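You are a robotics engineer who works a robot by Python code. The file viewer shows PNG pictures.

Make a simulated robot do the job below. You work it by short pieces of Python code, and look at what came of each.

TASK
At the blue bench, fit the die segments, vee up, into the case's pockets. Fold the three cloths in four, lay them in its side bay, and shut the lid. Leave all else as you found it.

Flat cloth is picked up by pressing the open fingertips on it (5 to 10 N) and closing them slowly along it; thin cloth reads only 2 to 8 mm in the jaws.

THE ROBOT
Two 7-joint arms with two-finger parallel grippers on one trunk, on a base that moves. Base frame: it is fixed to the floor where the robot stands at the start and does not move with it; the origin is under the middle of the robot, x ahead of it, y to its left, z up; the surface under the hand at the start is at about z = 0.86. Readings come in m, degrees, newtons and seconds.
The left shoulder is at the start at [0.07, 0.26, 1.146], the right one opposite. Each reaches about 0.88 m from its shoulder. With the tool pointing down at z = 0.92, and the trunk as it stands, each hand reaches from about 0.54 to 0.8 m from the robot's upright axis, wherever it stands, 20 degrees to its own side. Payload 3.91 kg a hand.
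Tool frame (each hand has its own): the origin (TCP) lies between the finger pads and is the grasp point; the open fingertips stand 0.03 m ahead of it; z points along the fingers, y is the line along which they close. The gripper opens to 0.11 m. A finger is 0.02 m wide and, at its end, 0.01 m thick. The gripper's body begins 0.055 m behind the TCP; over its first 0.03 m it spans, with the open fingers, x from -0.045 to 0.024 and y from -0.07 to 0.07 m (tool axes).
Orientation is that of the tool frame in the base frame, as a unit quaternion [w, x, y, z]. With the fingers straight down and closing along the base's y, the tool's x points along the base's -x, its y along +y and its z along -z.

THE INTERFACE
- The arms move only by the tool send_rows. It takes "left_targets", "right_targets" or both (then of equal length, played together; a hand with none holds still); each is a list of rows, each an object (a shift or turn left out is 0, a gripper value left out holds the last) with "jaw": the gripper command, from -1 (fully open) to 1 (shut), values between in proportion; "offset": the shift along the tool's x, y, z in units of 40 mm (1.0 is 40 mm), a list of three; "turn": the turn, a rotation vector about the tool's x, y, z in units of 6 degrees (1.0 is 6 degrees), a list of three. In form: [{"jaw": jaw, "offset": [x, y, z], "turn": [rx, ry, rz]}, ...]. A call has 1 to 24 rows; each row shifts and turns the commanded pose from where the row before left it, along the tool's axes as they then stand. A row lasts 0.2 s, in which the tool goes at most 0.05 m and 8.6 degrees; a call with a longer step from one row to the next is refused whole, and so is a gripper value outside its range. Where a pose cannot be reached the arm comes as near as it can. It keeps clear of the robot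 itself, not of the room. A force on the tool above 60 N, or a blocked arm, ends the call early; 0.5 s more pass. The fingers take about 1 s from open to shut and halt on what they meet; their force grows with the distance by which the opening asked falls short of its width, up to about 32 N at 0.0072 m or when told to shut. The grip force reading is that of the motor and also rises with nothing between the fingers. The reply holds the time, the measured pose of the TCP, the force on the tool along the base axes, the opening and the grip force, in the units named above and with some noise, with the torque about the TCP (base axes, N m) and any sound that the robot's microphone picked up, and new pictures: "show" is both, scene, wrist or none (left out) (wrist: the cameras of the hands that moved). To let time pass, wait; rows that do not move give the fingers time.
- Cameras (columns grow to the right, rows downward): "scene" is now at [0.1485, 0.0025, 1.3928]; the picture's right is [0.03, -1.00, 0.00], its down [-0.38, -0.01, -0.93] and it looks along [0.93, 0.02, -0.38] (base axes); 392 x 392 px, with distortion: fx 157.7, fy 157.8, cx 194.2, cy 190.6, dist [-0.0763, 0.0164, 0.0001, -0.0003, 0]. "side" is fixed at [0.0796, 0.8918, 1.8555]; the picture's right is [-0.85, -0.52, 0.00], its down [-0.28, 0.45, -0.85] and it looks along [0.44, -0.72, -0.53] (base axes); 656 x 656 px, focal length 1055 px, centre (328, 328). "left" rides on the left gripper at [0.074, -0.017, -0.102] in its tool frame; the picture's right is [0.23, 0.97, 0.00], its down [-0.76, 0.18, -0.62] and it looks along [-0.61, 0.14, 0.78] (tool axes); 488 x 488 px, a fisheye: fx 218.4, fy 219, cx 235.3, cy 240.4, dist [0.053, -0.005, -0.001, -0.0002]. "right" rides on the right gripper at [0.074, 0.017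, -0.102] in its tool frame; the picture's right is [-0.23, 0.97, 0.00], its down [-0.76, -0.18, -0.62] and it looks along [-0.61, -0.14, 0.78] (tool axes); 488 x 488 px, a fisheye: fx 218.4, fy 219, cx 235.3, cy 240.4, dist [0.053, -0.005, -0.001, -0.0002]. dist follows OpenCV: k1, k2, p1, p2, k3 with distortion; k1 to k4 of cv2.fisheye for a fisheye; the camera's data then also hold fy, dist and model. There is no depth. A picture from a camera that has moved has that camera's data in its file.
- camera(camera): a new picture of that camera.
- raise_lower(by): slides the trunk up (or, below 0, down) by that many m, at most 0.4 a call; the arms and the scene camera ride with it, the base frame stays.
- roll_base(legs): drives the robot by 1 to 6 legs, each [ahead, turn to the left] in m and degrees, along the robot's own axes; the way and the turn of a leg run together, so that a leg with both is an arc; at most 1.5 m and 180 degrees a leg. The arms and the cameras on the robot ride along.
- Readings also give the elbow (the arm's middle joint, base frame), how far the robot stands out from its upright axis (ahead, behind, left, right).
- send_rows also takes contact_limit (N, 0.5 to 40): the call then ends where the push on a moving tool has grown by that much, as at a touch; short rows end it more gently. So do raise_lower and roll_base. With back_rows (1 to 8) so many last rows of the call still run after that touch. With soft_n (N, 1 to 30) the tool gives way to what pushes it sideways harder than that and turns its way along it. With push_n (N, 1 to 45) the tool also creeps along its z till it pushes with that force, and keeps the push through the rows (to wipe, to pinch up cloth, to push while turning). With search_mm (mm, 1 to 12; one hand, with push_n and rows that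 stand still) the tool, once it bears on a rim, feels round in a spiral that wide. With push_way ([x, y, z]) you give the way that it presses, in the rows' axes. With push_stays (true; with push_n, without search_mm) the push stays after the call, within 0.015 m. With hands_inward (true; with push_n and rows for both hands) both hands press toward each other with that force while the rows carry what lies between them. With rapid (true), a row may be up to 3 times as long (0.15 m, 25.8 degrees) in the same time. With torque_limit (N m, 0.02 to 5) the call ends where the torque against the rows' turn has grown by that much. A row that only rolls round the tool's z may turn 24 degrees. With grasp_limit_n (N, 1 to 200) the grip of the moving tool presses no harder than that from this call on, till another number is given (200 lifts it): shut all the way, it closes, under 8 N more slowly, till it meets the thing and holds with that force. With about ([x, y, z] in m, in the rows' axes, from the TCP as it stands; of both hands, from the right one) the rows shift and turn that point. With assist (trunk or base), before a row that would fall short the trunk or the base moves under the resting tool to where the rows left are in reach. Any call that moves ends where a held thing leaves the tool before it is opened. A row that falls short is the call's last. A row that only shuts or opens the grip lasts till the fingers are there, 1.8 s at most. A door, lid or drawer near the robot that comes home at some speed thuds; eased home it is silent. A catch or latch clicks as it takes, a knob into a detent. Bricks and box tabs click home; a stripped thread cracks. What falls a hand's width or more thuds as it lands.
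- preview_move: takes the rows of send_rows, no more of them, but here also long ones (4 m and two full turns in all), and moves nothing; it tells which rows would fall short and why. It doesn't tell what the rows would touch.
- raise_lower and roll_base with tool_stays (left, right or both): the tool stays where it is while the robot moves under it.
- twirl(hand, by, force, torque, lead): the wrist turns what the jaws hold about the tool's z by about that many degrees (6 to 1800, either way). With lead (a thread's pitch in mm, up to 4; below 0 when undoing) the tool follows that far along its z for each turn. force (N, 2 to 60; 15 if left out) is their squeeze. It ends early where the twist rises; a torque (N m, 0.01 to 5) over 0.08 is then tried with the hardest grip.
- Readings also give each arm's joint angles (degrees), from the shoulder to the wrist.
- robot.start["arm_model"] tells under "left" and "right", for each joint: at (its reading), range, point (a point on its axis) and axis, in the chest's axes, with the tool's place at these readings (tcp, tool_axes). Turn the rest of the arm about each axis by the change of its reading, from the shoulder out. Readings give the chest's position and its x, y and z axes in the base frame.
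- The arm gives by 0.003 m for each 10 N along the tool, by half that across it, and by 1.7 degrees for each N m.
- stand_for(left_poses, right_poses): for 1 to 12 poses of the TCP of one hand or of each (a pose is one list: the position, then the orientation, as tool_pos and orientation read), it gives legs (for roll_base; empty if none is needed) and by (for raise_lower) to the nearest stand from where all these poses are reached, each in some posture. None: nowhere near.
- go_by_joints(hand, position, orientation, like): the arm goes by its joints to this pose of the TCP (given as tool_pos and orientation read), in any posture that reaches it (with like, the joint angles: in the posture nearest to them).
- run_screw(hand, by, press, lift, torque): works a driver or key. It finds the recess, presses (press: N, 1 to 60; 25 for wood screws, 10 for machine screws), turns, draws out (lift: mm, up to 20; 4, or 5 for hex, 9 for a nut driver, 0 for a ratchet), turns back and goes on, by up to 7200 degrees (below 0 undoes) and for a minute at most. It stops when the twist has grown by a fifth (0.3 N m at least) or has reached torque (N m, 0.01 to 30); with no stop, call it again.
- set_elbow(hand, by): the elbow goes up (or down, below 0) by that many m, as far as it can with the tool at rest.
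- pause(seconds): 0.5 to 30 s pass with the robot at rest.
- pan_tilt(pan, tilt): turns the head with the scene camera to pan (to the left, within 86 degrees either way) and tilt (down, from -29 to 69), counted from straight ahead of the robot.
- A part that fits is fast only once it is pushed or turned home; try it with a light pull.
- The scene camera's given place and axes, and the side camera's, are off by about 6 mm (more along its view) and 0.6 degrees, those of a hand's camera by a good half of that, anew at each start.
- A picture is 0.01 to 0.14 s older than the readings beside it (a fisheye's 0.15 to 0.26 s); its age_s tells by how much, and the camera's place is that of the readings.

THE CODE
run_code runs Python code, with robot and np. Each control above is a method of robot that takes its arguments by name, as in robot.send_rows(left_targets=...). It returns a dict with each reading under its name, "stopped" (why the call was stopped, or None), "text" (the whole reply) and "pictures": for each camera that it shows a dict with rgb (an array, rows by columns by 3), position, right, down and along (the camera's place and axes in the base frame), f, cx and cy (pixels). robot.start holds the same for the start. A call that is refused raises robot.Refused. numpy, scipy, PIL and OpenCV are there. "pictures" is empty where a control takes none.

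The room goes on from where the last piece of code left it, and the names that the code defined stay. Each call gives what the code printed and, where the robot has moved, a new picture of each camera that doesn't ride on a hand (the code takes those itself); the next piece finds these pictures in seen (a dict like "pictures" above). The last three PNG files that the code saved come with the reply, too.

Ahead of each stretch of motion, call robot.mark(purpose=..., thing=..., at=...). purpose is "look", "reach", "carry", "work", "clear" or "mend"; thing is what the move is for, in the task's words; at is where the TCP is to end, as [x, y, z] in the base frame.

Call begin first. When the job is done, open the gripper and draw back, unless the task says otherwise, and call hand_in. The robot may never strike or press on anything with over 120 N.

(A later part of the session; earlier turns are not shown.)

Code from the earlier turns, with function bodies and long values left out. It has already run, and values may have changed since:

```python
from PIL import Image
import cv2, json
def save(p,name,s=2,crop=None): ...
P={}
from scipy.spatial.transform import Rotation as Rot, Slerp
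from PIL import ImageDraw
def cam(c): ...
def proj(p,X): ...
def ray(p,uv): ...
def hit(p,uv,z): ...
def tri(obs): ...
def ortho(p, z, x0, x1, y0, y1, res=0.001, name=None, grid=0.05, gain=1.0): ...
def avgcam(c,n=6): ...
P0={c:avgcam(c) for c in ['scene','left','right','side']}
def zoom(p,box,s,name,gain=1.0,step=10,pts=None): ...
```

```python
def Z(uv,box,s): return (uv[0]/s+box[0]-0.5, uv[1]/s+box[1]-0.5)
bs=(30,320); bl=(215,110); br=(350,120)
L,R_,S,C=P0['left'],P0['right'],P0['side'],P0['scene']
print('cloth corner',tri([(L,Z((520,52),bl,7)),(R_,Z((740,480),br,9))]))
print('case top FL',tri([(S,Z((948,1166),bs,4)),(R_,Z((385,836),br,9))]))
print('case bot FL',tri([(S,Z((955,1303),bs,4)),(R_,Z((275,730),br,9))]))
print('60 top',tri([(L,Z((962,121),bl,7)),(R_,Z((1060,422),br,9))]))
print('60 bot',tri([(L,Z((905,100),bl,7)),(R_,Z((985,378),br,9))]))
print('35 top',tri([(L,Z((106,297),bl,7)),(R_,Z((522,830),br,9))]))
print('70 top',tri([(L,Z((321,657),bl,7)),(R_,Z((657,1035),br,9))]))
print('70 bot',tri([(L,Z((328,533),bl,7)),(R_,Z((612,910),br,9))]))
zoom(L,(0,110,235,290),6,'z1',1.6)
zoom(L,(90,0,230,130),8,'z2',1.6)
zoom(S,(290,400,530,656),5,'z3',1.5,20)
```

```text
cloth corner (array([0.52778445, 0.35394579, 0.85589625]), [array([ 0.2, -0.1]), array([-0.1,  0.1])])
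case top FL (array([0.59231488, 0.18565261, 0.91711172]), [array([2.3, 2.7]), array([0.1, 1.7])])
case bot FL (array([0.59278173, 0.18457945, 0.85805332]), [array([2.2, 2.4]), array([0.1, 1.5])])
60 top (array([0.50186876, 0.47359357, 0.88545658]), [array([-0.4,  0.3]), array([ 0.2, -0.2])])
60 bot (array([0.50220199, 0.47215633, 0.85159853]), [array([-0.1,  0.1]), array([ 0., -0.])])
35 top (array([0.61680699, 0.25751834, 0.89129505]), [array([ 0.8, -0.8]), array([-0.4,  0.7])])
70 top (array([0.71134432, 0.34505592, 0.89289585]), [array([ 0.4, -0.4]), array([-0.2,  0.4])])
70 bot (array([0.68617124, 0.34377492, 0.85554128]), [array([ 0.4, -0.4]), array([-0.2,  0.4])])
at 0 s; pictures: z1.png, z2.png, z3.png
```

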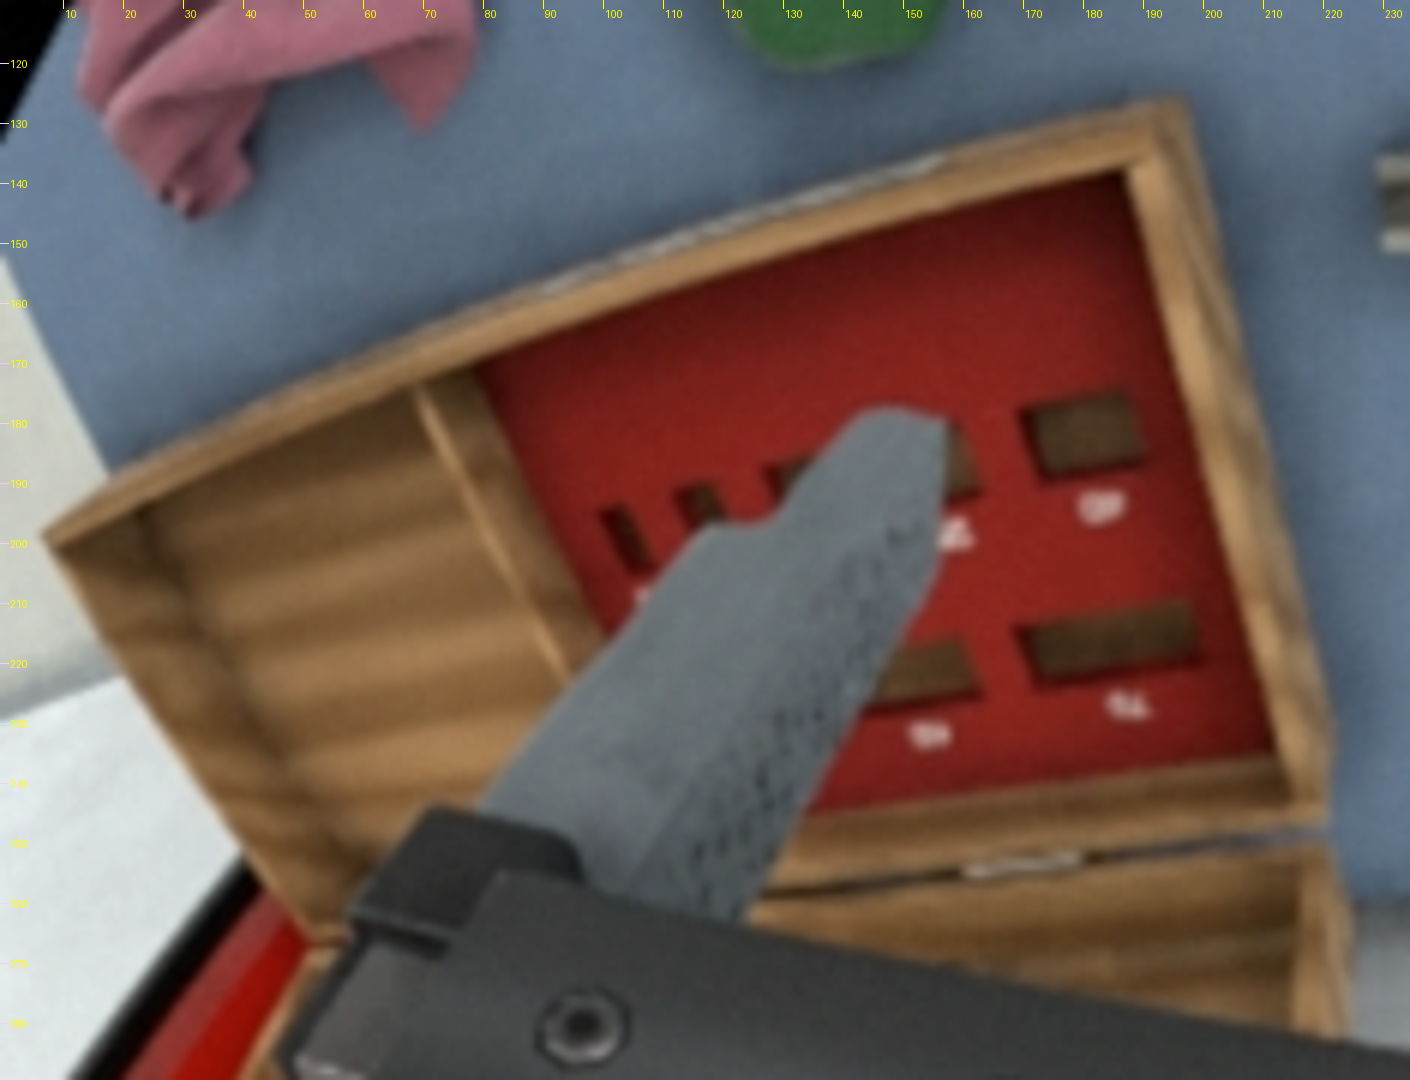

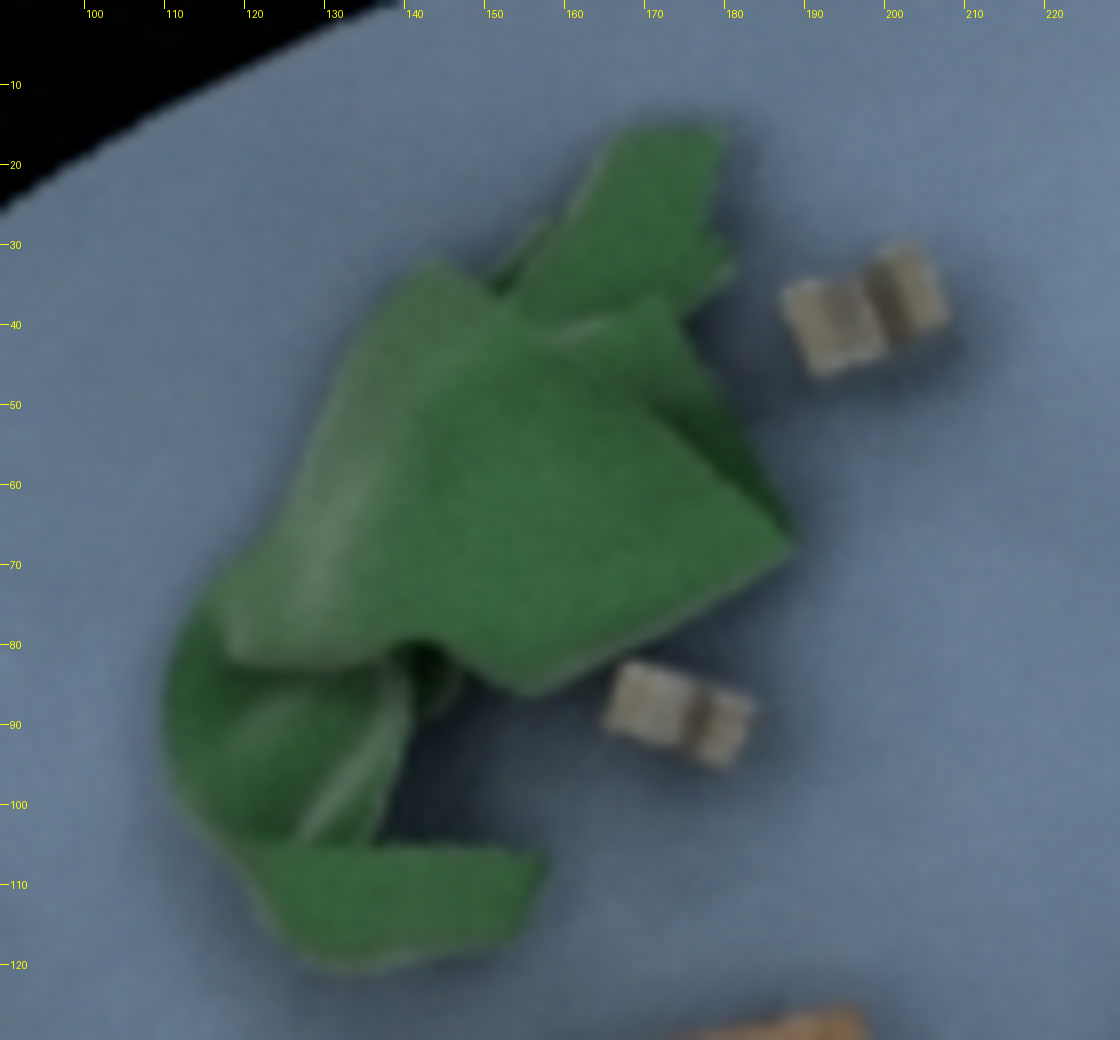

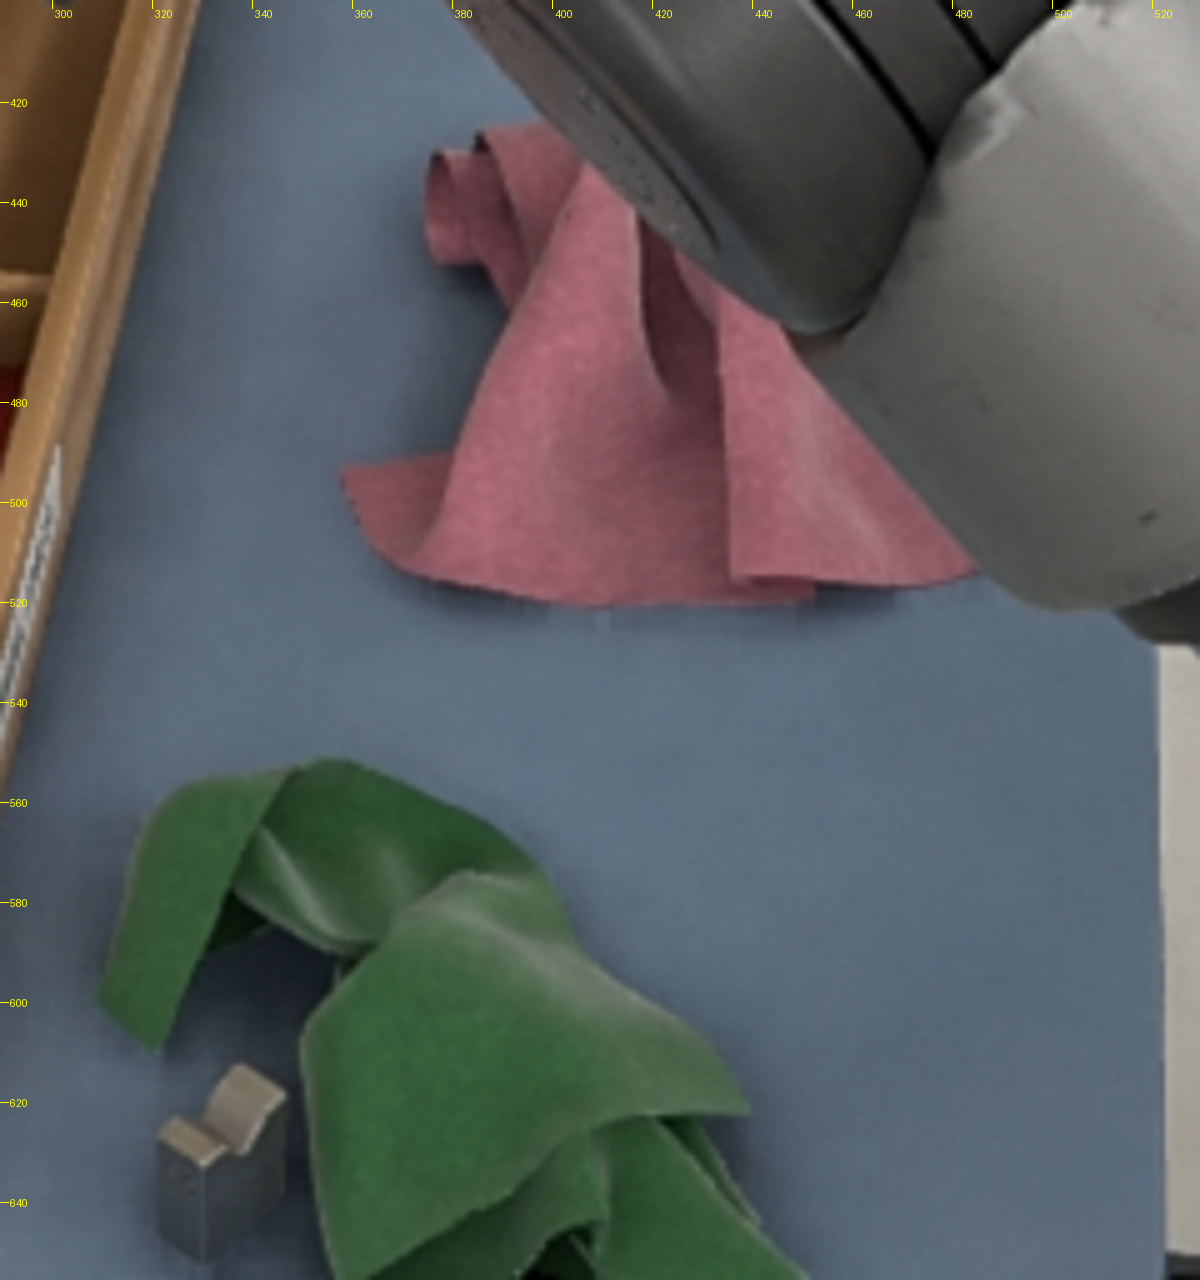

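```python
from scipy.optimize import least_squares
AM=robot.start['arm_model']
def rodr(a,t):
    K=np.array([[0,-a[2],a[1]],[a[2],0,-a[0]],[-a[1],a[0],0]]); return np.eye(3)+np.sin(t)*K+(1-np.cos(t))*K@K
MD={h:dict(at=np.array(AM[h]['at']),rng=np.array(AM[h]['range']),pt=np.array(AM[h]['point']),ax=np.array([np.array(a)/np.linalg.norm(a) for a in AM[h]['axis']]),tcp=np.array(AM[h]['tcp']),R=Rot.from_matrix(np.array(AM[h]['tool_axes']).T).as_matrix()) for h in ['left','right']}
def fk(h,q,full=False):
    m=MD[h]; R=np.eye(3); t=np.zeros(3); pts=[]; axs=[]
    for i in range(7):
        pts.append(R@m['pt'][i]+t); axs.append(R@m['ax'][i])
        Ri=rodr(m['ax'][i],np.radians(q[i]-m['at'][i])); ti=m['pt'][i]-Ri@m['pt'][i]
        t=R@ti+t; R=R@Ri
    p=R@m['tcp']+t; Rt=R@m['R']
    return (p,Rt,np.array(pts),np.array(axs)) if full else (p,Rt)
def ik(h,p,R,q0,it=60,marg=2.0):
    m=MD[h]; q=np.array(q0,float); lo=m['rng'][:,0]+marg; hi=m['rng'][:,1]-marg; q=np.clip(q,lo,hi)
    for k in range(it):
        pc,Rc,pts,axs=fk(h,q,True)
        e=np.r_[p-pc,0.25*Rot.from_matrix(R@Rc.T).as_rotvec()]
        if np.linalg.norm(e)<2e-4: break
        J=np.vstack([np.cross(axs,pc-pts).T,0.25*axs.T]); w=np.ones(7)
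        for rep in range(3):
            Jw=J*w; dq=w*(Jw.T@np.linalg.solve(Jw@Jw.T+2e-4*np.eye(6),e))
            blk=((q<=lo+1e-6)&(dq<0))|((q>=hi-1e-6)&(dq>0))
            if not blk.any(): break
            w[blk]=0
        dq=np.degrees(dq); s=max(1,np.abs(dq).max()/15); q=np.clip(q+dq/s,lo,hi)
    return q,np.linalg.norm(e)
def Rdown(yaw,tilt=0,roll=0):
    # yaw: heading of the tool's -x (0: camera toward the robot); tilt: fingers lean toward that heading; roll: fingers lean to its left
    return (Rot.from_euler('z',yaw,degrees=True)*Rot.from_euler('y',-tilt,degrees=True)*Rot.from_euler('x',roll,degrees=True)).as_matrix()@np.diag([-1.,1,-1])
def quat(R): 
    q=Rot.from_matrix(R).as_quat(); return [float(q[3]),float(q[0]),float(q[1]),float(q[2])]
def Rq(q): return Rot.from_quat([q[1],q[2],q[3],q[0]]).as_matrix()
import time
t=time.time()
for cz in [1.146,1.28,1.42]:
    print('chest z',cz)
    for x in np.arange(0.8,0.24,-0.05):
        s='%.2f '%x
        for y in np.arange(0.55,-0.36,-0.05):
            q,e=ik('left',np.array([x,y,0.89-cz]),Rdown(0),MD['left']['at'],it=40)
            s+='#' if e<1e-3 else '.'
        print(s)
print(time.time()-t)
zoom(R_,(150,0,420,130),5,'z1',1.5)
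```

```text
chest z 1.146
0.80 ...................
0.75 ...................
0.70 ....#####..........
0.65 .###########.......
0.60 #############......
0.55 #############......
0.50 ########...........
0.45 ######.............
0.40 #####..............
0.35 .####..............
0.30 ..#................
0.25 ...................
chest z 1.28
0.80 ...................
0.75 ...................
0.70 ...................
0.65 .##########........
0.60 ############.......
0.55 #############......
0.50 ##############.....
0.45 ########...........
0.40 ######.............
0.35 ######.............
0.30 #####..............
0.25 ####...............
chest z 1.42
0.80 ...................
0.75 ...................
0.70 ...................
0.65 .....##............
0.60 .##########........
0.55 ############.......
0.50 ##############.....
0.45 ##############.....
0.40 ##############.....
0.35 #########....#.....
0.30 ########...........
0.25 #######............
4.82907247543335
at 0 s; pictures: z1.png
```

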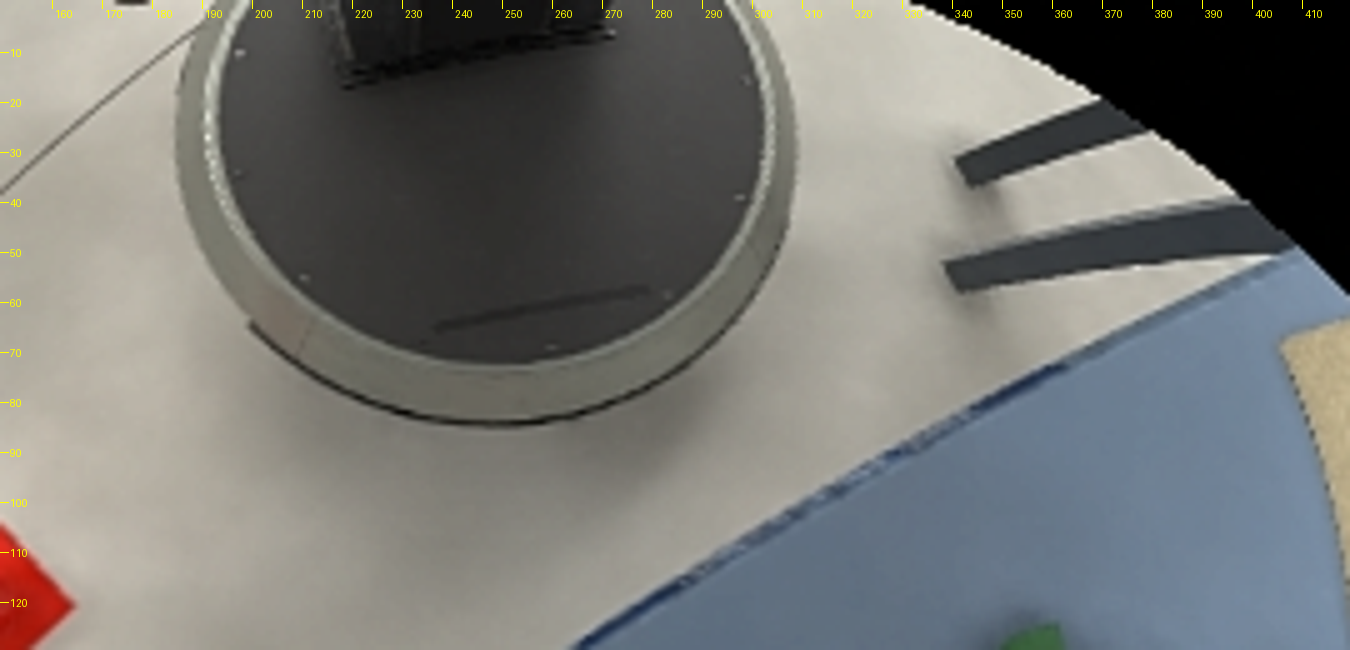

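```python
b=(150,0)
for z in [0.0,0.15,0.2,0.25,0.3,0.35]:
    print(z,[np.round(hit(R_,Z(q,b,5),z)[:2],3).tolist() for q in [(343,88),(612,35),(500,365),(205,130),(765,130),(500,425),(957,278),(963,172)]])
print(hit(R_,(197,148),0.0))
robot.mark(purpose='look',thing='blue bench',at=[0.5775,0.2591,1.2018])
r=robot.pan_tilt(pan=15,tilt=55)
print(r['text'])
save(r['pictures']['scene'],'scene',3)
```

```text
0.0 [[-0.132, -0.121], [-0.137, 0.161], [0.21, -0.034], [-0.128, -0.269], [-0.011, 0.299], [0.275, -0.048], [0.17, 0.492], [0.045, 0.52]]
0.15 [[-0.084, -0.122], [-0.089, 0.128], [0.218, -0.045], [-0.08, -0.253], [0.023, 0.25], [0.276, -0.058], [0.183, 0.421], [0.072, 0.445]]
0.2 [[-0.068, -0.123], [-0.073, 0.116], [0.221, -0.049], [-0.065, -0.248], [0.034, 0.233], [0.276, -0.061], [0.187, 0.397], [0.082, 0.42]]
0.25 [[-0.052, -0.123], [-0.057, 0.105], [0.224, -0.053], [-0.049, -0.242], [0.045, 0.217], [0.276, -0.064], [0.191, 0.373], [0.091, 0.395]]
0.3 [[-0.037, -0.123], [-0.041, 0.094], [0.226, -0.056], [-0.033, -0.237], [0.057, 0.2], [0.276, -0.067], [0.196, 0.349], [0.1, 0.37]]
0.35 [[-0.021, -0.124], [-0.025, 0.083], [0.229, -0.06], [-0.018, -0.232], [0.068, 0.184], [0.277, -0.071], [0.2, 0.325], [0.109, 0.345]]
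[ 0.55971629 -0.42912952  0.        ]
clock: 1.4
left_tool_pos: [0.5775, 0.259, 1.2018]
left_orientation: [0.0, 0.0, 1.0, 0.0]
left_contact_force: [-0.1, 0.0, 0.0]
left_ft_torque: [0.0, -0.02, 0.0]
left_gripper_width: 0.11
left_finger_force: 0.0
left_joint angles: [141.1, 10.0, -142.2, 67.2, -80.3, 60.0, 127.8]
left_elbow: [0.325, 0.307, 1.423]
right_tool_pos: [0.3569, -0.1475, 1.2018]
right_orientation: [0.001, 0.001, 1.0, 0.001]
right_contact_force: [-0.1, 0.0, -0.1]
right_ft_torque: [0.0, -0.02, 0.0]
right_gripper_width: 0.11
right_finger_force: 0.0
right_joint angles: [142.7, 24.6, -90.5, 119.1, -83.6, 52.2, -172.4]
right_elbow: [0.286, -0.39, 1.43]
trunk travel left (down, up): [-0.656, 0.284]
robot x, y, heading: [-0.0006, -0.0005, 0.3]
stands out: [0.63, 0.28, 0.39, 0.45]
chest position: [0.0002, 0.0, 1.1461]
chest axes: [[1.0, 0.0, -0.0002], [0.0, 1.0, 0.0], [0.0002, 0.0, 1.0]]
head pan, tilt: [15.0, 54.9]
at 1 s; pictures: scene, side, scene.png
```

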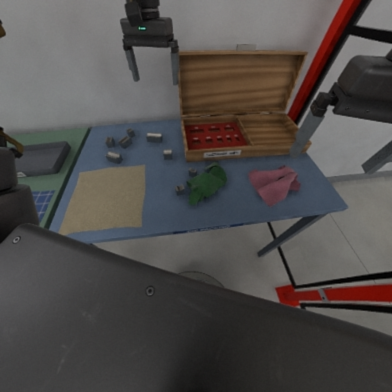

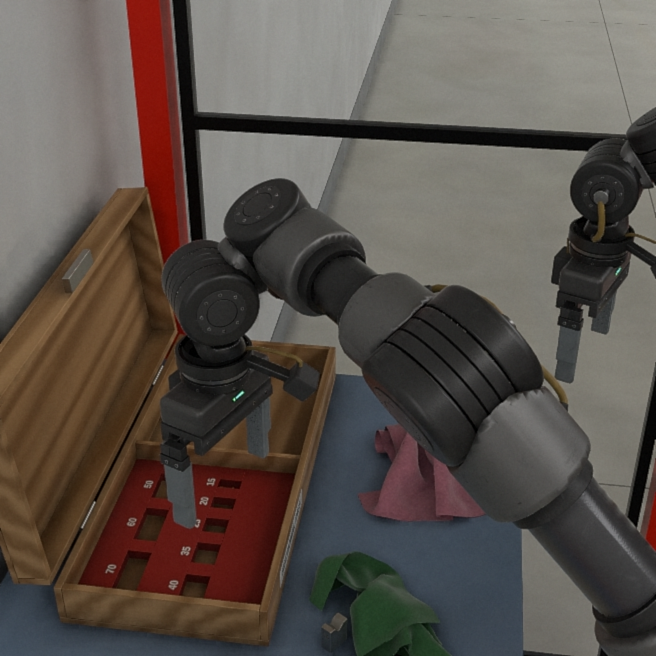

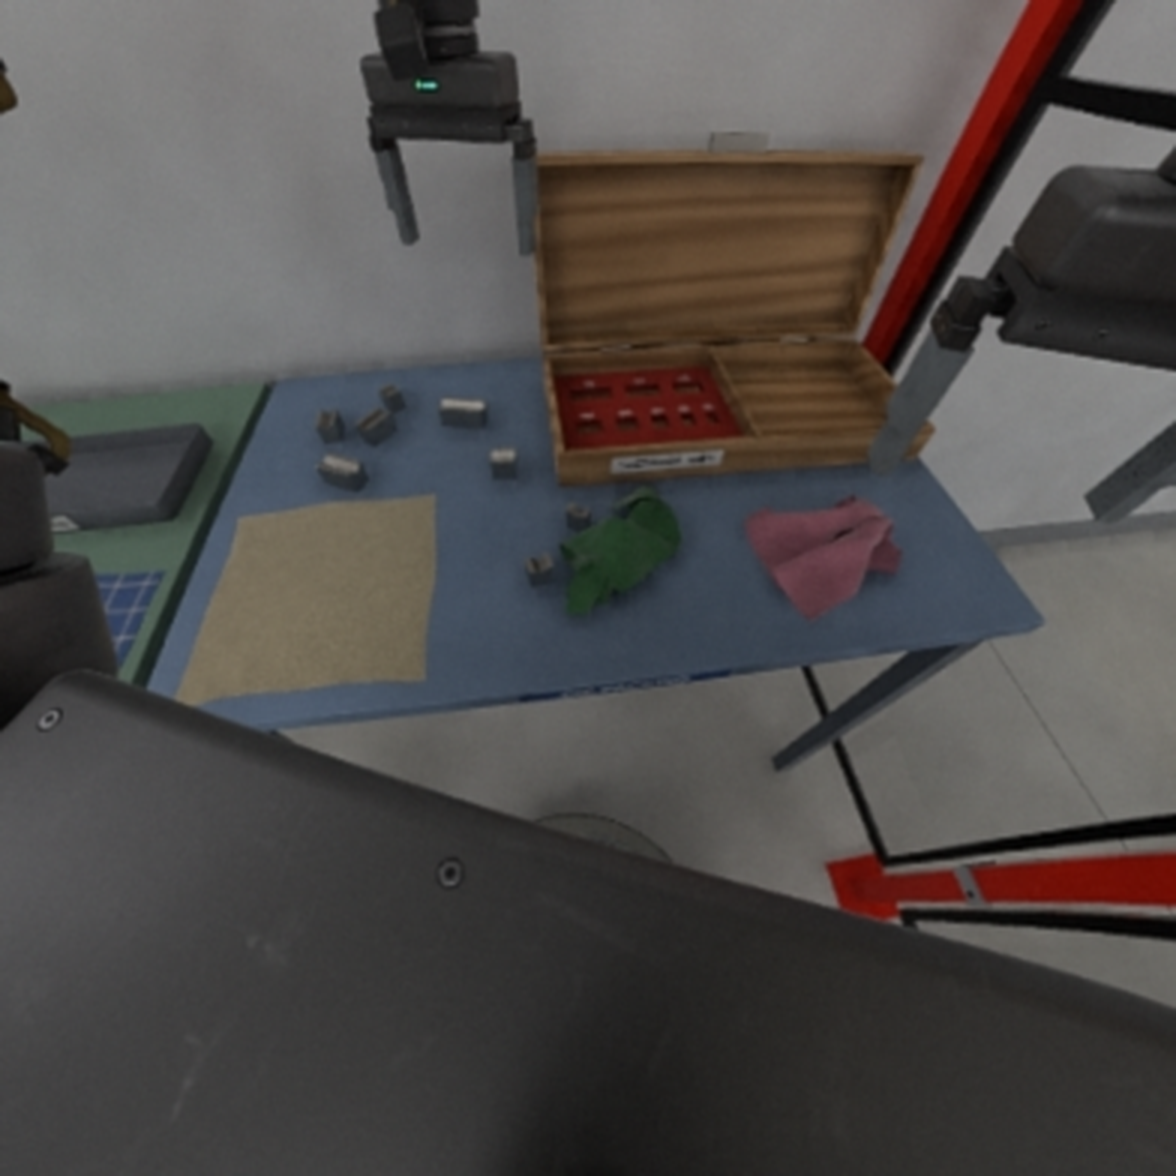

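```python
P1={'scene':avgcam('scene',8)}
TH=22.5
def Rz(a): return Rot.from_euler('z',a,degrees=True).as_matrix()
RB=Rz(TH)
def W(u,v=None,z=None):
    a=np.array([u,v,z],float) if v is not None else np.asarray(u,float)
    return a@RB.T
def B(X): return np.asarray(X,float)@RB
def inB(p):
    q=dict(p)
    for k in ['position','right','down','along']: q[k]=B(p[k])
    return q
def orthoB(p,z,u0,u1,v0,v1,res=0.001,name=None,grid=0.05,gain=1.4): return ortho(inB(p),z,u0,u1,v0,v1,res,name,grid,gain)
orthoB(P1['scene'],0.857,0.2,1.05,-0.7,0.55,0.001,'o_scene')
# case points seen by side + left
bz=(0,110)
pairs={'topFL':((948,1166),(1188,112)),'topRL':((96,1068),(1326,822)),'topFR':((1220,110),(40,538)),
 'p70 rear right':((394,922),(1032,688)),'p70 front right':((486,932),(1015,623)),'p40 rear right':((624,1015),(1040,482)),'p40 front right':((721,1025),(1017,406)),
 'p15 front right':((848,645),(597,510)),'p15 front left':((838,677),(630,502)),'p60 rear left':((413,877),(985,700)),'p60 front left':((506,885),(962,636))}
for k,(a,b) in pairs.items():
    X,e=tri([(S,Z(a,bs,4)),(L,Z(b,bz,6))]); print(k,np.round(B(X),4),e)
orthoB(S,0.88,0.55,0.95,-0.65,0.0,0.0005,'o_side')
```

```text
topFL [ 0.6122 -0.0402  0.938 ] [array([4.3, 0.4]), array([1. , 2.8])]
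topRL [ 0.8834 -0.0604  0.9109] [array([1.6, 1.8]), array([-0.2,  1.2])]
topFR [ 0.6067 -0.515   0.9902] [array([2.5, 2.8]), array([-0.5,  2.4])]
p70 rear right [ 0.8316 -0.1783  0.8654] [array([2.4, 2.3]), array([-0.2,  1.8])]
p70 front right [ 0.7967 -0.1714  0.8727] [array([2.9, 2.4]), array([-0.1,  2.1])]
p40 rear right [ 0.7398 -0.1399  0.8757] [array([4.2, 2.2]), array([0.2, 2.7])]
p40 front right [ 0.707  -0.1364  0.8809] [array([4.1, 1.6]), array([0.4, 2.6])]
p15 front right [ 0.7119 -0.3366  0.8678] [array([3.9, 1.9]), array([0.4, 2.5])]
p15 front left [ 0.7113 -0.317   0.8699] [array([3.7, 1.7]), array([0.3, 2.4])]
p60 rear left [ 0.8331 -0.2007  0.8651] [array([1.9, 1.9]), array([-0.2,  1.4])]
p60 front left [ 0.7985 -0.1962  0.8706] [array([2.3, 2. ]), array([-0.1,  1.7])]
at 1 s; pictures: o_scene.png, o_side.png
```

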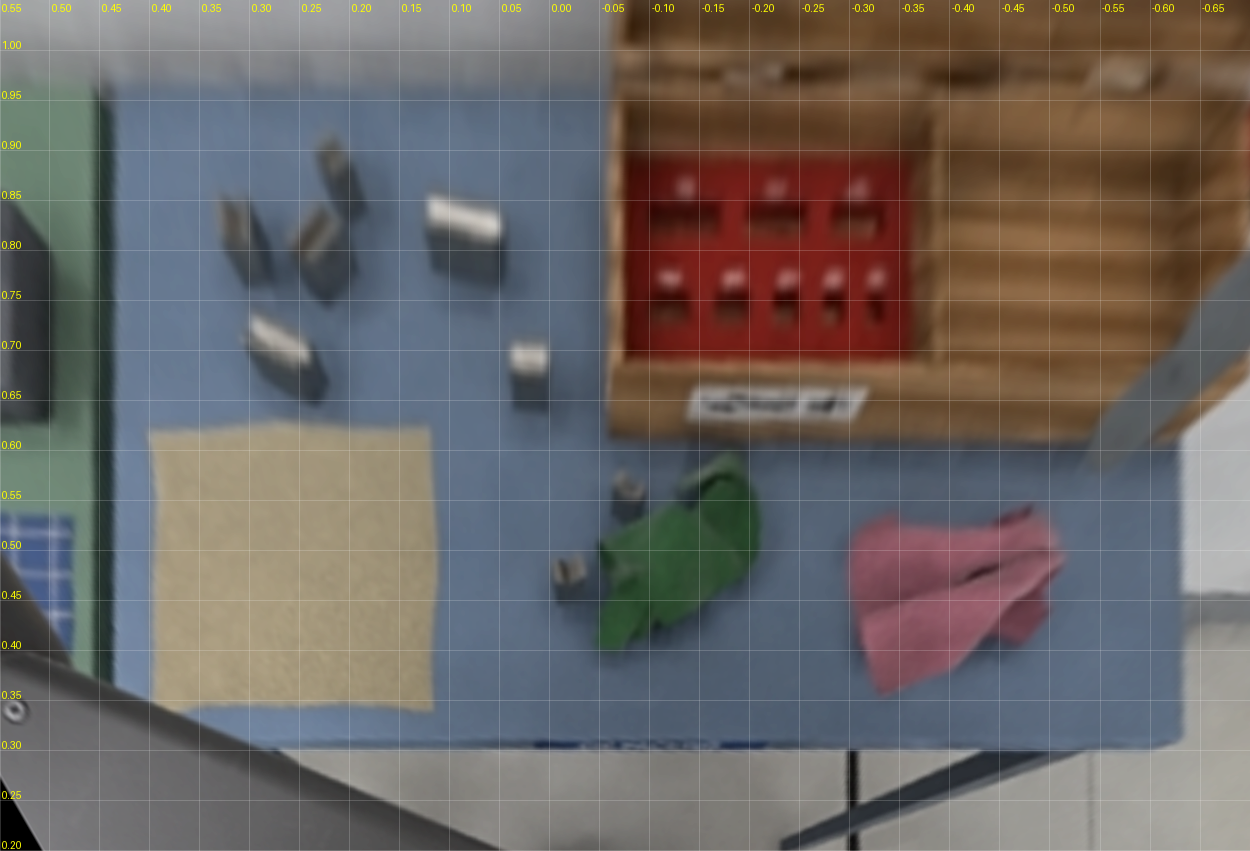

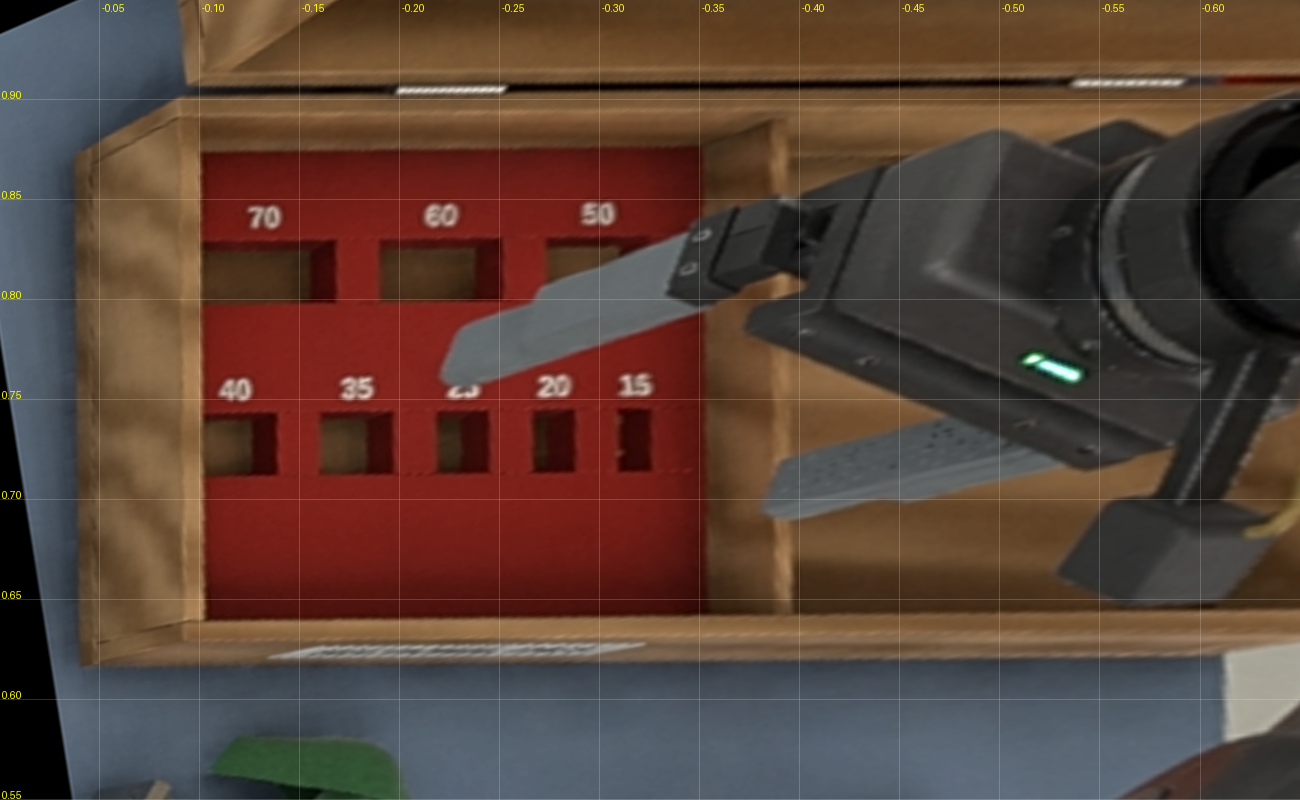

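```python
def bfk(h,Q):
    m=MD[h]; n=len(Q); R=np.tile(np.eye(3),(n,1,1)); t=np.zeros((n,3)); pts=np.zeros((n,7,3)); axs=np.zeros((n,7,3))
    for i in range(7):
        a=m['ax'][i]; K=np.array([[0,-a[2],a[1]],[a[2],0,-a[0]],[-a[1],a[0],0]])
        pts[:,i]=R@m['pt'][i]+t; axs[:,i]=R@a
        th=np.radians(Q[:,i]-m['at'][i])[:,None,None]
        Ri=np.eye(3)+np.sin(th)*K+(1-np.cos(th))*(K@K); ti=m['pt'][i]-Ri@m['pt'][i]
        t=np.einsum('nij,nj->ni',R,ti)+t; R=R@Ri
    return R@m['tcp']+t,R@m['R'],pts,axs
def bik(h,Pp,RR,Q0,it=60,marg=3.0,free7=False):
    m=MD[h]; lo=m['rng'][:,0]+marg; hi=m['rng'][:,1]-marg
    if free7: lo=lo.copy(); hi=hi.copy(); lo[6]=-1e3; hi[6]=1e3
    Q=np.clip(np.array(Q0,float),lo,hi)
    for k in range(it):
        pc,Rc,pts,axs=bfk(h,Q)
        e=np.c_[Pp-pc,0.25*Rot.from_matrix(RR@Rc.transpose(0,2,1)).as_rotvec()]
        J=np.concatenate([np.cross(axs,pc[:,None]-pts),0.25*axs],2).transpose(0,2,1); w=np.ones((len(Q),7))
        for rep in range(2):
            Jw=J*w[:,None,:]; dq=np.einsum('nji,nj->ni',Jw,np.linalg.solve(Jw@Jw.transpose(0,2,1)+2e-4*np.eye(6),e[...,None])[...,0])
            w=w*~(((Q<=lo+1e-6)&(dq<0))|((Q>=hi-1e-6)&(dq>0)))
        dq=np.degrees(dq); s=np.maximum(1,np.abs(dq).max(1)/15); Q=np.clip(Q+dq/s[:,None],lo,hi)
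    return Q,np.linalg.norm(e,axis=1)
rng=np.random.default_rng(0)
def reachmap(h,cz,z,R,ns=6):
    xs=np.arange(0.9,0.19,-0.05); ys=np.arange(0.7,-0.41,-0.05)
    G=np.array([[x,y,z-cz] for x in xs for y in ys]); n=len(G)
    m=MD[h]; seeds=np.vstack([m['at'],rng.uniform(m['rng'][:,0],m['rng'][:,1],(ns-1,7))])
    Q,e=bik(h,np.tile(G,(ns,1)),np.tile(R,(n*ns,1,1)),np.repeat(seeds,n,0),free7=True)
    ok=(e<1e-3).reshape(ns,len(xs),len(ys))
    return ['%.2f '%x+''.join('#' if ok[0,i,j] else ('o' if ok[:,i,j].any() else '.') for j in range(len(ys))) for i,x in enumerate(xs)]
t=time.time()
for tilt in [0,30]:
    print('tilt',tilt,' columns y=0.7..-0.4; chest z 1.2, 1.3, 1.42')
    for rows in zip(*[reachmap('left',cz,0.9,Rdown(0,tilt),8) for cz in [1.2,1.3,1.42]]): print('   '.join(rows))
print(time.time()-t)
```

```text
tilt 0  columns y=0.7..-0.4; chest z 1.2, 1.3, 1.42
0.90 .......................   0.90 .......................   0.90 .......................
0.85 .......................   0.85 .......................   0.85 .......................
0.80 .......................   0.80 .......................   0.80 .......................
0.75 .......................   0.75 .......................   0.75 .......................
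0.70 .......#####...........   0.70 .....oo................   0.70 .......................
0.65 ....###########........   0.65 ...o##########.........   0.65 ......o###ooo..........
0.60 ..##############.......   0.60 .o#############........   0.60 ...o##########o........
0.55 .###############.......   0.55 o###############.......   0.55 ..#############o.......
0.50 #################......   0.50 #################......   0.50 .###############.......
0.45 #################......   0.45 #################......   0.45 #################......
0.40 #################......   0.40 #################......   0.40 #################......
0.35 #################......   0.35 #################......   0.35 #################o.....
0.30 ##oo##......#####......   0.30 #################......   0.30 #################o.....
0.25 ####o........###.......   0.25 #######....#####.......   0.25 #################o.....
0.20 ###oo..................   0.20 ######.......##........   0.20 ################oo.....
tilt 30  columns y=0.7..-0.4; chest z 1.2, 1.3, 1.42
0.90 .......................   0.90 .......................   0.90 .......................
0.85 .......................   0.85 .......................   0.85 .......................
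0.80 .....########o.........   0.80 ......o####o...........   0.80 .......................
0.75 ..o#############.......   0.75 ....##########o........   0.75 .......o##o............
0.70 .################......   0.70 ..##############.......   0.70 ....##########.........
0.65 #################......   0.65 .################......   0.65 ..##############.......
0.60 #################......   0.60 ##################.....   0.60 .################......
0.55 #################......   0.55 ##################.....   0.55 ##################.....
0.50 #################......   0.50 ##################.....   0.50 ##################.....
0.45 ################.......   0.45 ################oo.....   0.45 ##################.....
0.40 #######.....###........   0.40 ###############ooo#....   0.40 ##################.....
0.35 #####o.................   0.35 #########ooooooooo#....   0.35 ################.##....
0.30 #####..................   0.30 #######.....o.....#....   0.30 #########ooooooo.##....
0.25 ####...................   0.25 ######.................   0.25 ########o##ooooo.##....
0.20 ####...................   0.20 ######.................   0.20 ###########ooooo##.....
3.6493005752563477
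at 1 s; pictures: none, as the robot has not moved
```

```python
C1=P1['scene']
print('post foot',np.round(B(hit(C1,(828/3,863/3),0)),3),np.round(B(hit(C1,(870/3,853/3),0)),3),np.round(B(hit(R_,(300/2,208/2),0)),3),np.round(B(hit(R_,(330/2,242/2),0)),3))
print('rail',np.round(B(hit(C1,(885/3,860/3),0.1)),3),np.round(B(hit(C1,(805/3,668/3),0.1)),3))
print('legs',np.round(B(hit(C1,(778/3,766/3),0)),3),np.round(B(hit(R_,(682/2,108/2),0)),3),np.round(B(hit(R_,(686/2,68/2),0)),3))
orthoB(L,0.893,0.4,0.92,-0.2,0.4,0.0005,'o1',gain=1.6)
orthoB(R_,0.893,0.4,0.92,-0.2,0.4,0.0005,'o2',gain=1.6)
```

```text
post foot [ 0.093 -0.644  0.   ] [ 0.097 -0.761  0.   ] [-0.03  -0.652  0.   ] [ 0.106 -0.652  0.   ]
rail [ 0.079 -0.736  0.1  ] [ 0.57  -0.728  0.1  ]
legs [ 0.34  -0.598  0.   ] [0.34  0.394 0.   ] [0.243 0.468 0.   ]
at 1 s; pictures: o1.png, o2.png
```

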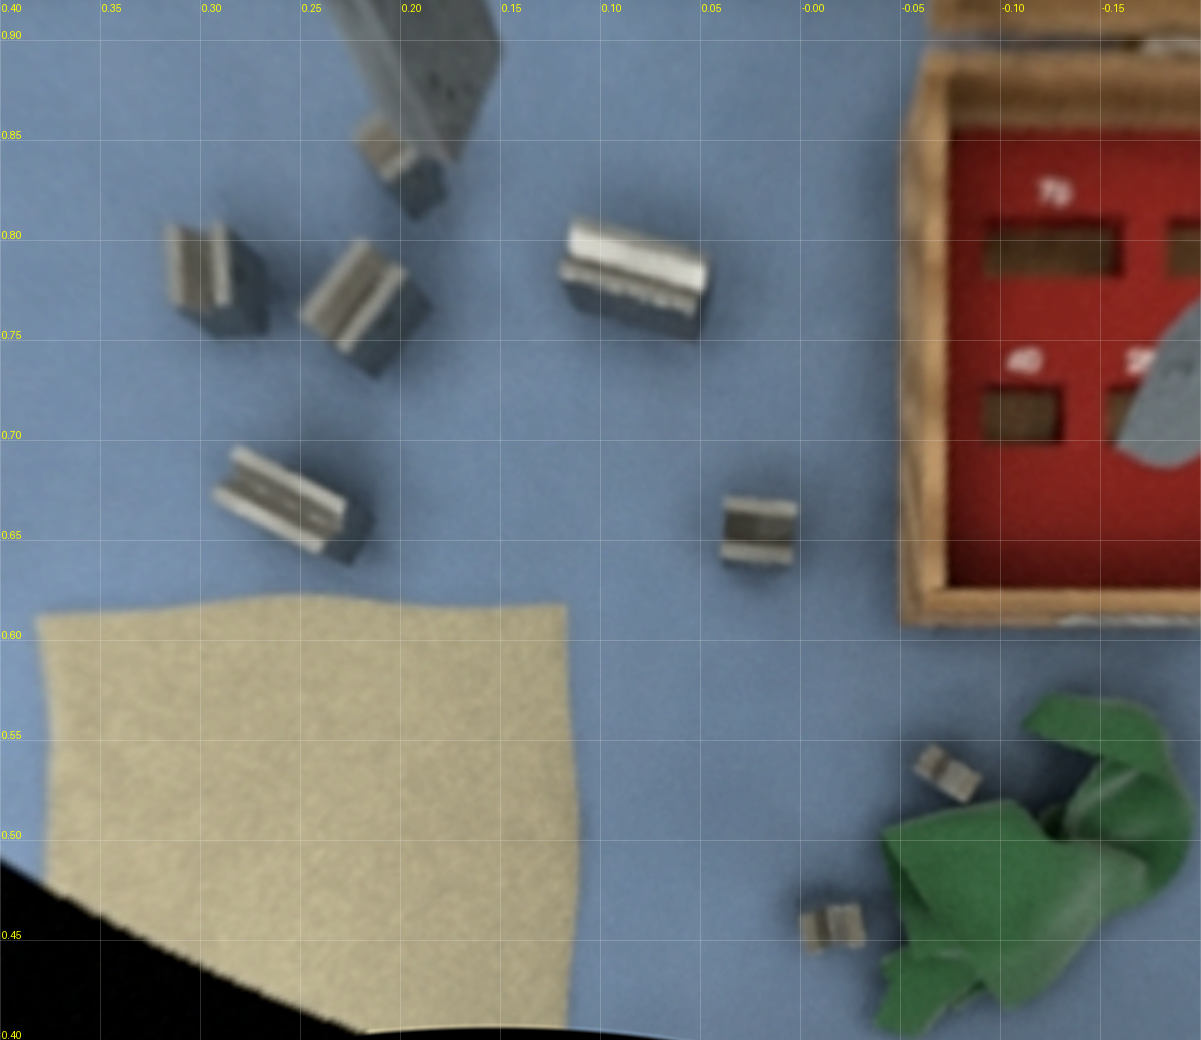

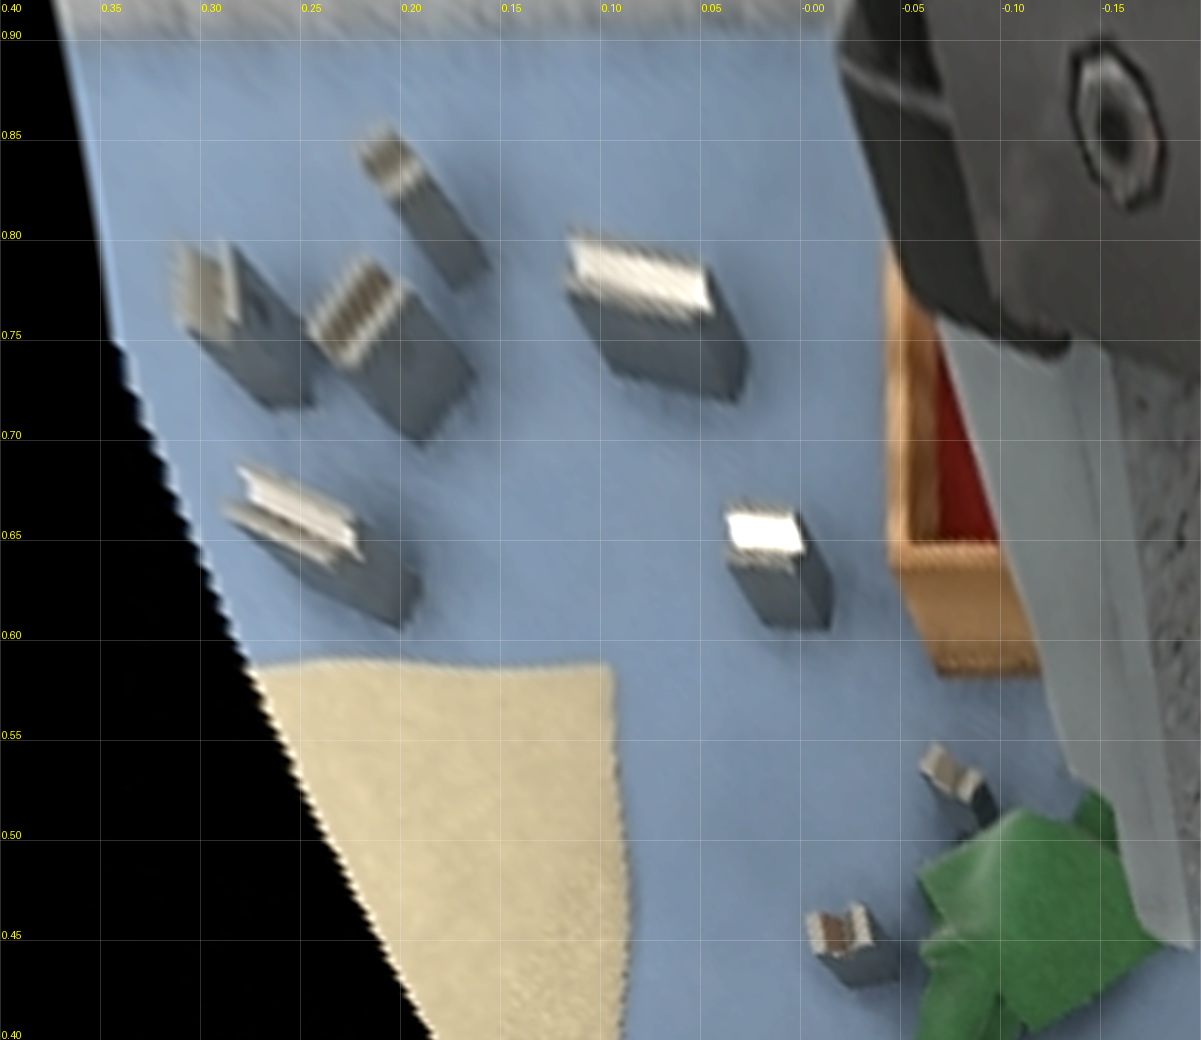

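```python
SEG={60:(0.670,0.260,61.8),35:(0.6545,0.0205,87),70:(0.7875,0.083,74),50:(0.7725,0.223,-37),40:(0.788,0.3005,4),25:(0.846,0.207,-52),15:(0.5335,-0.074,-31.5),20:(0.456,-0.016,8.5)}
POC={70:(0.810,-0.131),60:(0.810,-0.219),50:(0.810,-0.297),40:(0.724,-0.116),35:(0.724,-0.176),25:(0.724,-0.230),20:(0.724,-0.276),15:(0.724,-0.316)}
def toRobot(Pw,st):
    x,y,hd,cz=st; return (np.asarray(Pw)-[x,y,cz])@Rz(hd)
def evalstand(st,pts,h='left'):
    G=toRobot(np.array(pts),st); sh=np.array([0.07,0.26 if h=='left' else -0.26,0])
    d=G-sh; d[:,2]=0; d/=np.linalg.norm(d,axis=1,keepdims=True)
    offs=[0,0.01,0.02,0.03,0.05]
    GG=np.vstack([G+o*d for o in offs])
    Q,e=bik(h,GG,np.tile(Rdown(0),(len(GG),1,1)),np.tile(MD[h]['at'],(len(GG),1)),free7=True,it=50)
    ok=(e<1e-3).reshape(len(offs),-1)
    return G,ok.sum(0),Q[:len(G)]
pts=[W(SEG[k][0],SEG[k][1],0.905) for k in SEG]+[W(POC[k][0],POC[k][1],0.915) for k in POC]
print(list(SEG),list(POC))
for cz in [1.25,1.3]:
  for (u0,v0,hb) in [(0.22,-0.09,-22.5),(0.24,-0.10,-22.5),(0.20,-0.15,-22.5),(0.22,-0.14,-30),(0.24,-0.2,0),(0.22,-0.18,-12)]:
    w=W(u0,v0,0); st=(w[0],w[1],TH+hb,cz); G,ok,Q=evalstand(st,pts)
    print(cz,(u0,v0,hb),np.round(st,3),ok,'seg15',np.round(G[6,:2],3),'seg20',np.round(G[7,:2],3))
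```

```text
[60, 35, 70, 50, 40, 25, 15, 20] [70, 60, 50, 40, 35, 25, 20, 15]
1.25 (0.22, -0.09, -22.5) [2.38e-01 1.00e-03 0.00e+00 1.25e+00] [5 5 5 5 5 5 4 0 5 5 4 5 5 5 5 5] seg15 [0.284 0.135] seg20 [0.19  0.159]
1.25 (0.24, -0.1, -22.5) [ 2.60e-01 -1.00e-03  0.00e+00  1.25e+00] [5 5 5 5 5 5 2 0 5 5 5 5 5 5 5 5] seg15 [0.261 0.136] seg20 [0.167 0.16 ]
1.25 (0.2, -0.15, -22.5) [ 0.242 -0.062  0.     1.25 ] [5 5 5 5 5 5 1 0 5 5 5 5 5 5 5 5] seg15 [0.279 0.198] seg20 [0.185 0.222]
1.25 (0.22, -0.14, -30) [ 0.257 -0.045 -7.5    1.25 ] [3 4 5 5 5 5 0 0 5 5 5 5 5 5 5 5] seg15 [0.238 0.214] seg20 [0.142 0.225]
1.25 (0.24, -0.2, 0) [ 0.298 -0.093 22.5    1.25 ] [5 5 5 5 5 5 5 0 5 4 0 5 5 5 4 1] seg15 [0.293 0.126] seg20 [0.216 0.184]
1.25 (0.22, -0.18, -12) [ 0.272 -0.082 10.5    1.25 ] [5 5 5 5 5 5 3 0 5 5 4 5 5 5 5 5] seg15 [0.285 0.169] seg20 [0.197 0.209]
1.3 (0.22, -0.09, -22.5) [2.38e-01 1.00e-03 0.00e+00 1.30e+00] [5 5 5 5 5 5 5 0 5 5 3 5 5 5 5 4] seg15 [0.284 0.135] seg20 [0.19  0.159]
1.3 (0.24, -0.1, -22.5) [ 2.6e-01 -1.0e-03  0.0e+00  1.3e+00] [5 5 5 5 5 5 5 0 5 5 4 5 5 5 5 5] seg15 [0.261 0.136] seg20 [0.167 0.16 ]
1.3 (0.2, -0.15, -22.5) [ 0.242 -0.062  0.     1.3  ] [5 5 5 5 5 5 5 0 5 5 5 5 5 5 5 5] seg15 [0.279 0.198] seg20 [0.185 0.222]
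1.3 (0.22, -0.14, -30) [ 0.257 -0.045 -7.5    1.3  ] [5 5 5 5 5 5 1 0 5 5 5 5 5 5 5 5] seg15 [0.238 0.214] seg20 [0.142 0.225]
1.3 (0.24, -0.2, 0) [ 0.298 -0.093 22.5    1.3  ] [5 5 5 5 5 5 5 0 5 4 0 5 5 5 4 0] seg15 [0.293 0.126] seg20 [0.216 0.184]
1.3 (0.22, -0.18, -12) [ 0.272 -0.082 10.5    1.3  ] [5 5 5 5 5 5 5 0 5 5 4 5 5 5 5 5] seg15 [0.285 0.169] seg20 [0.197 0.209]
at 1 s; pictures: none, as the robot has not moved
```

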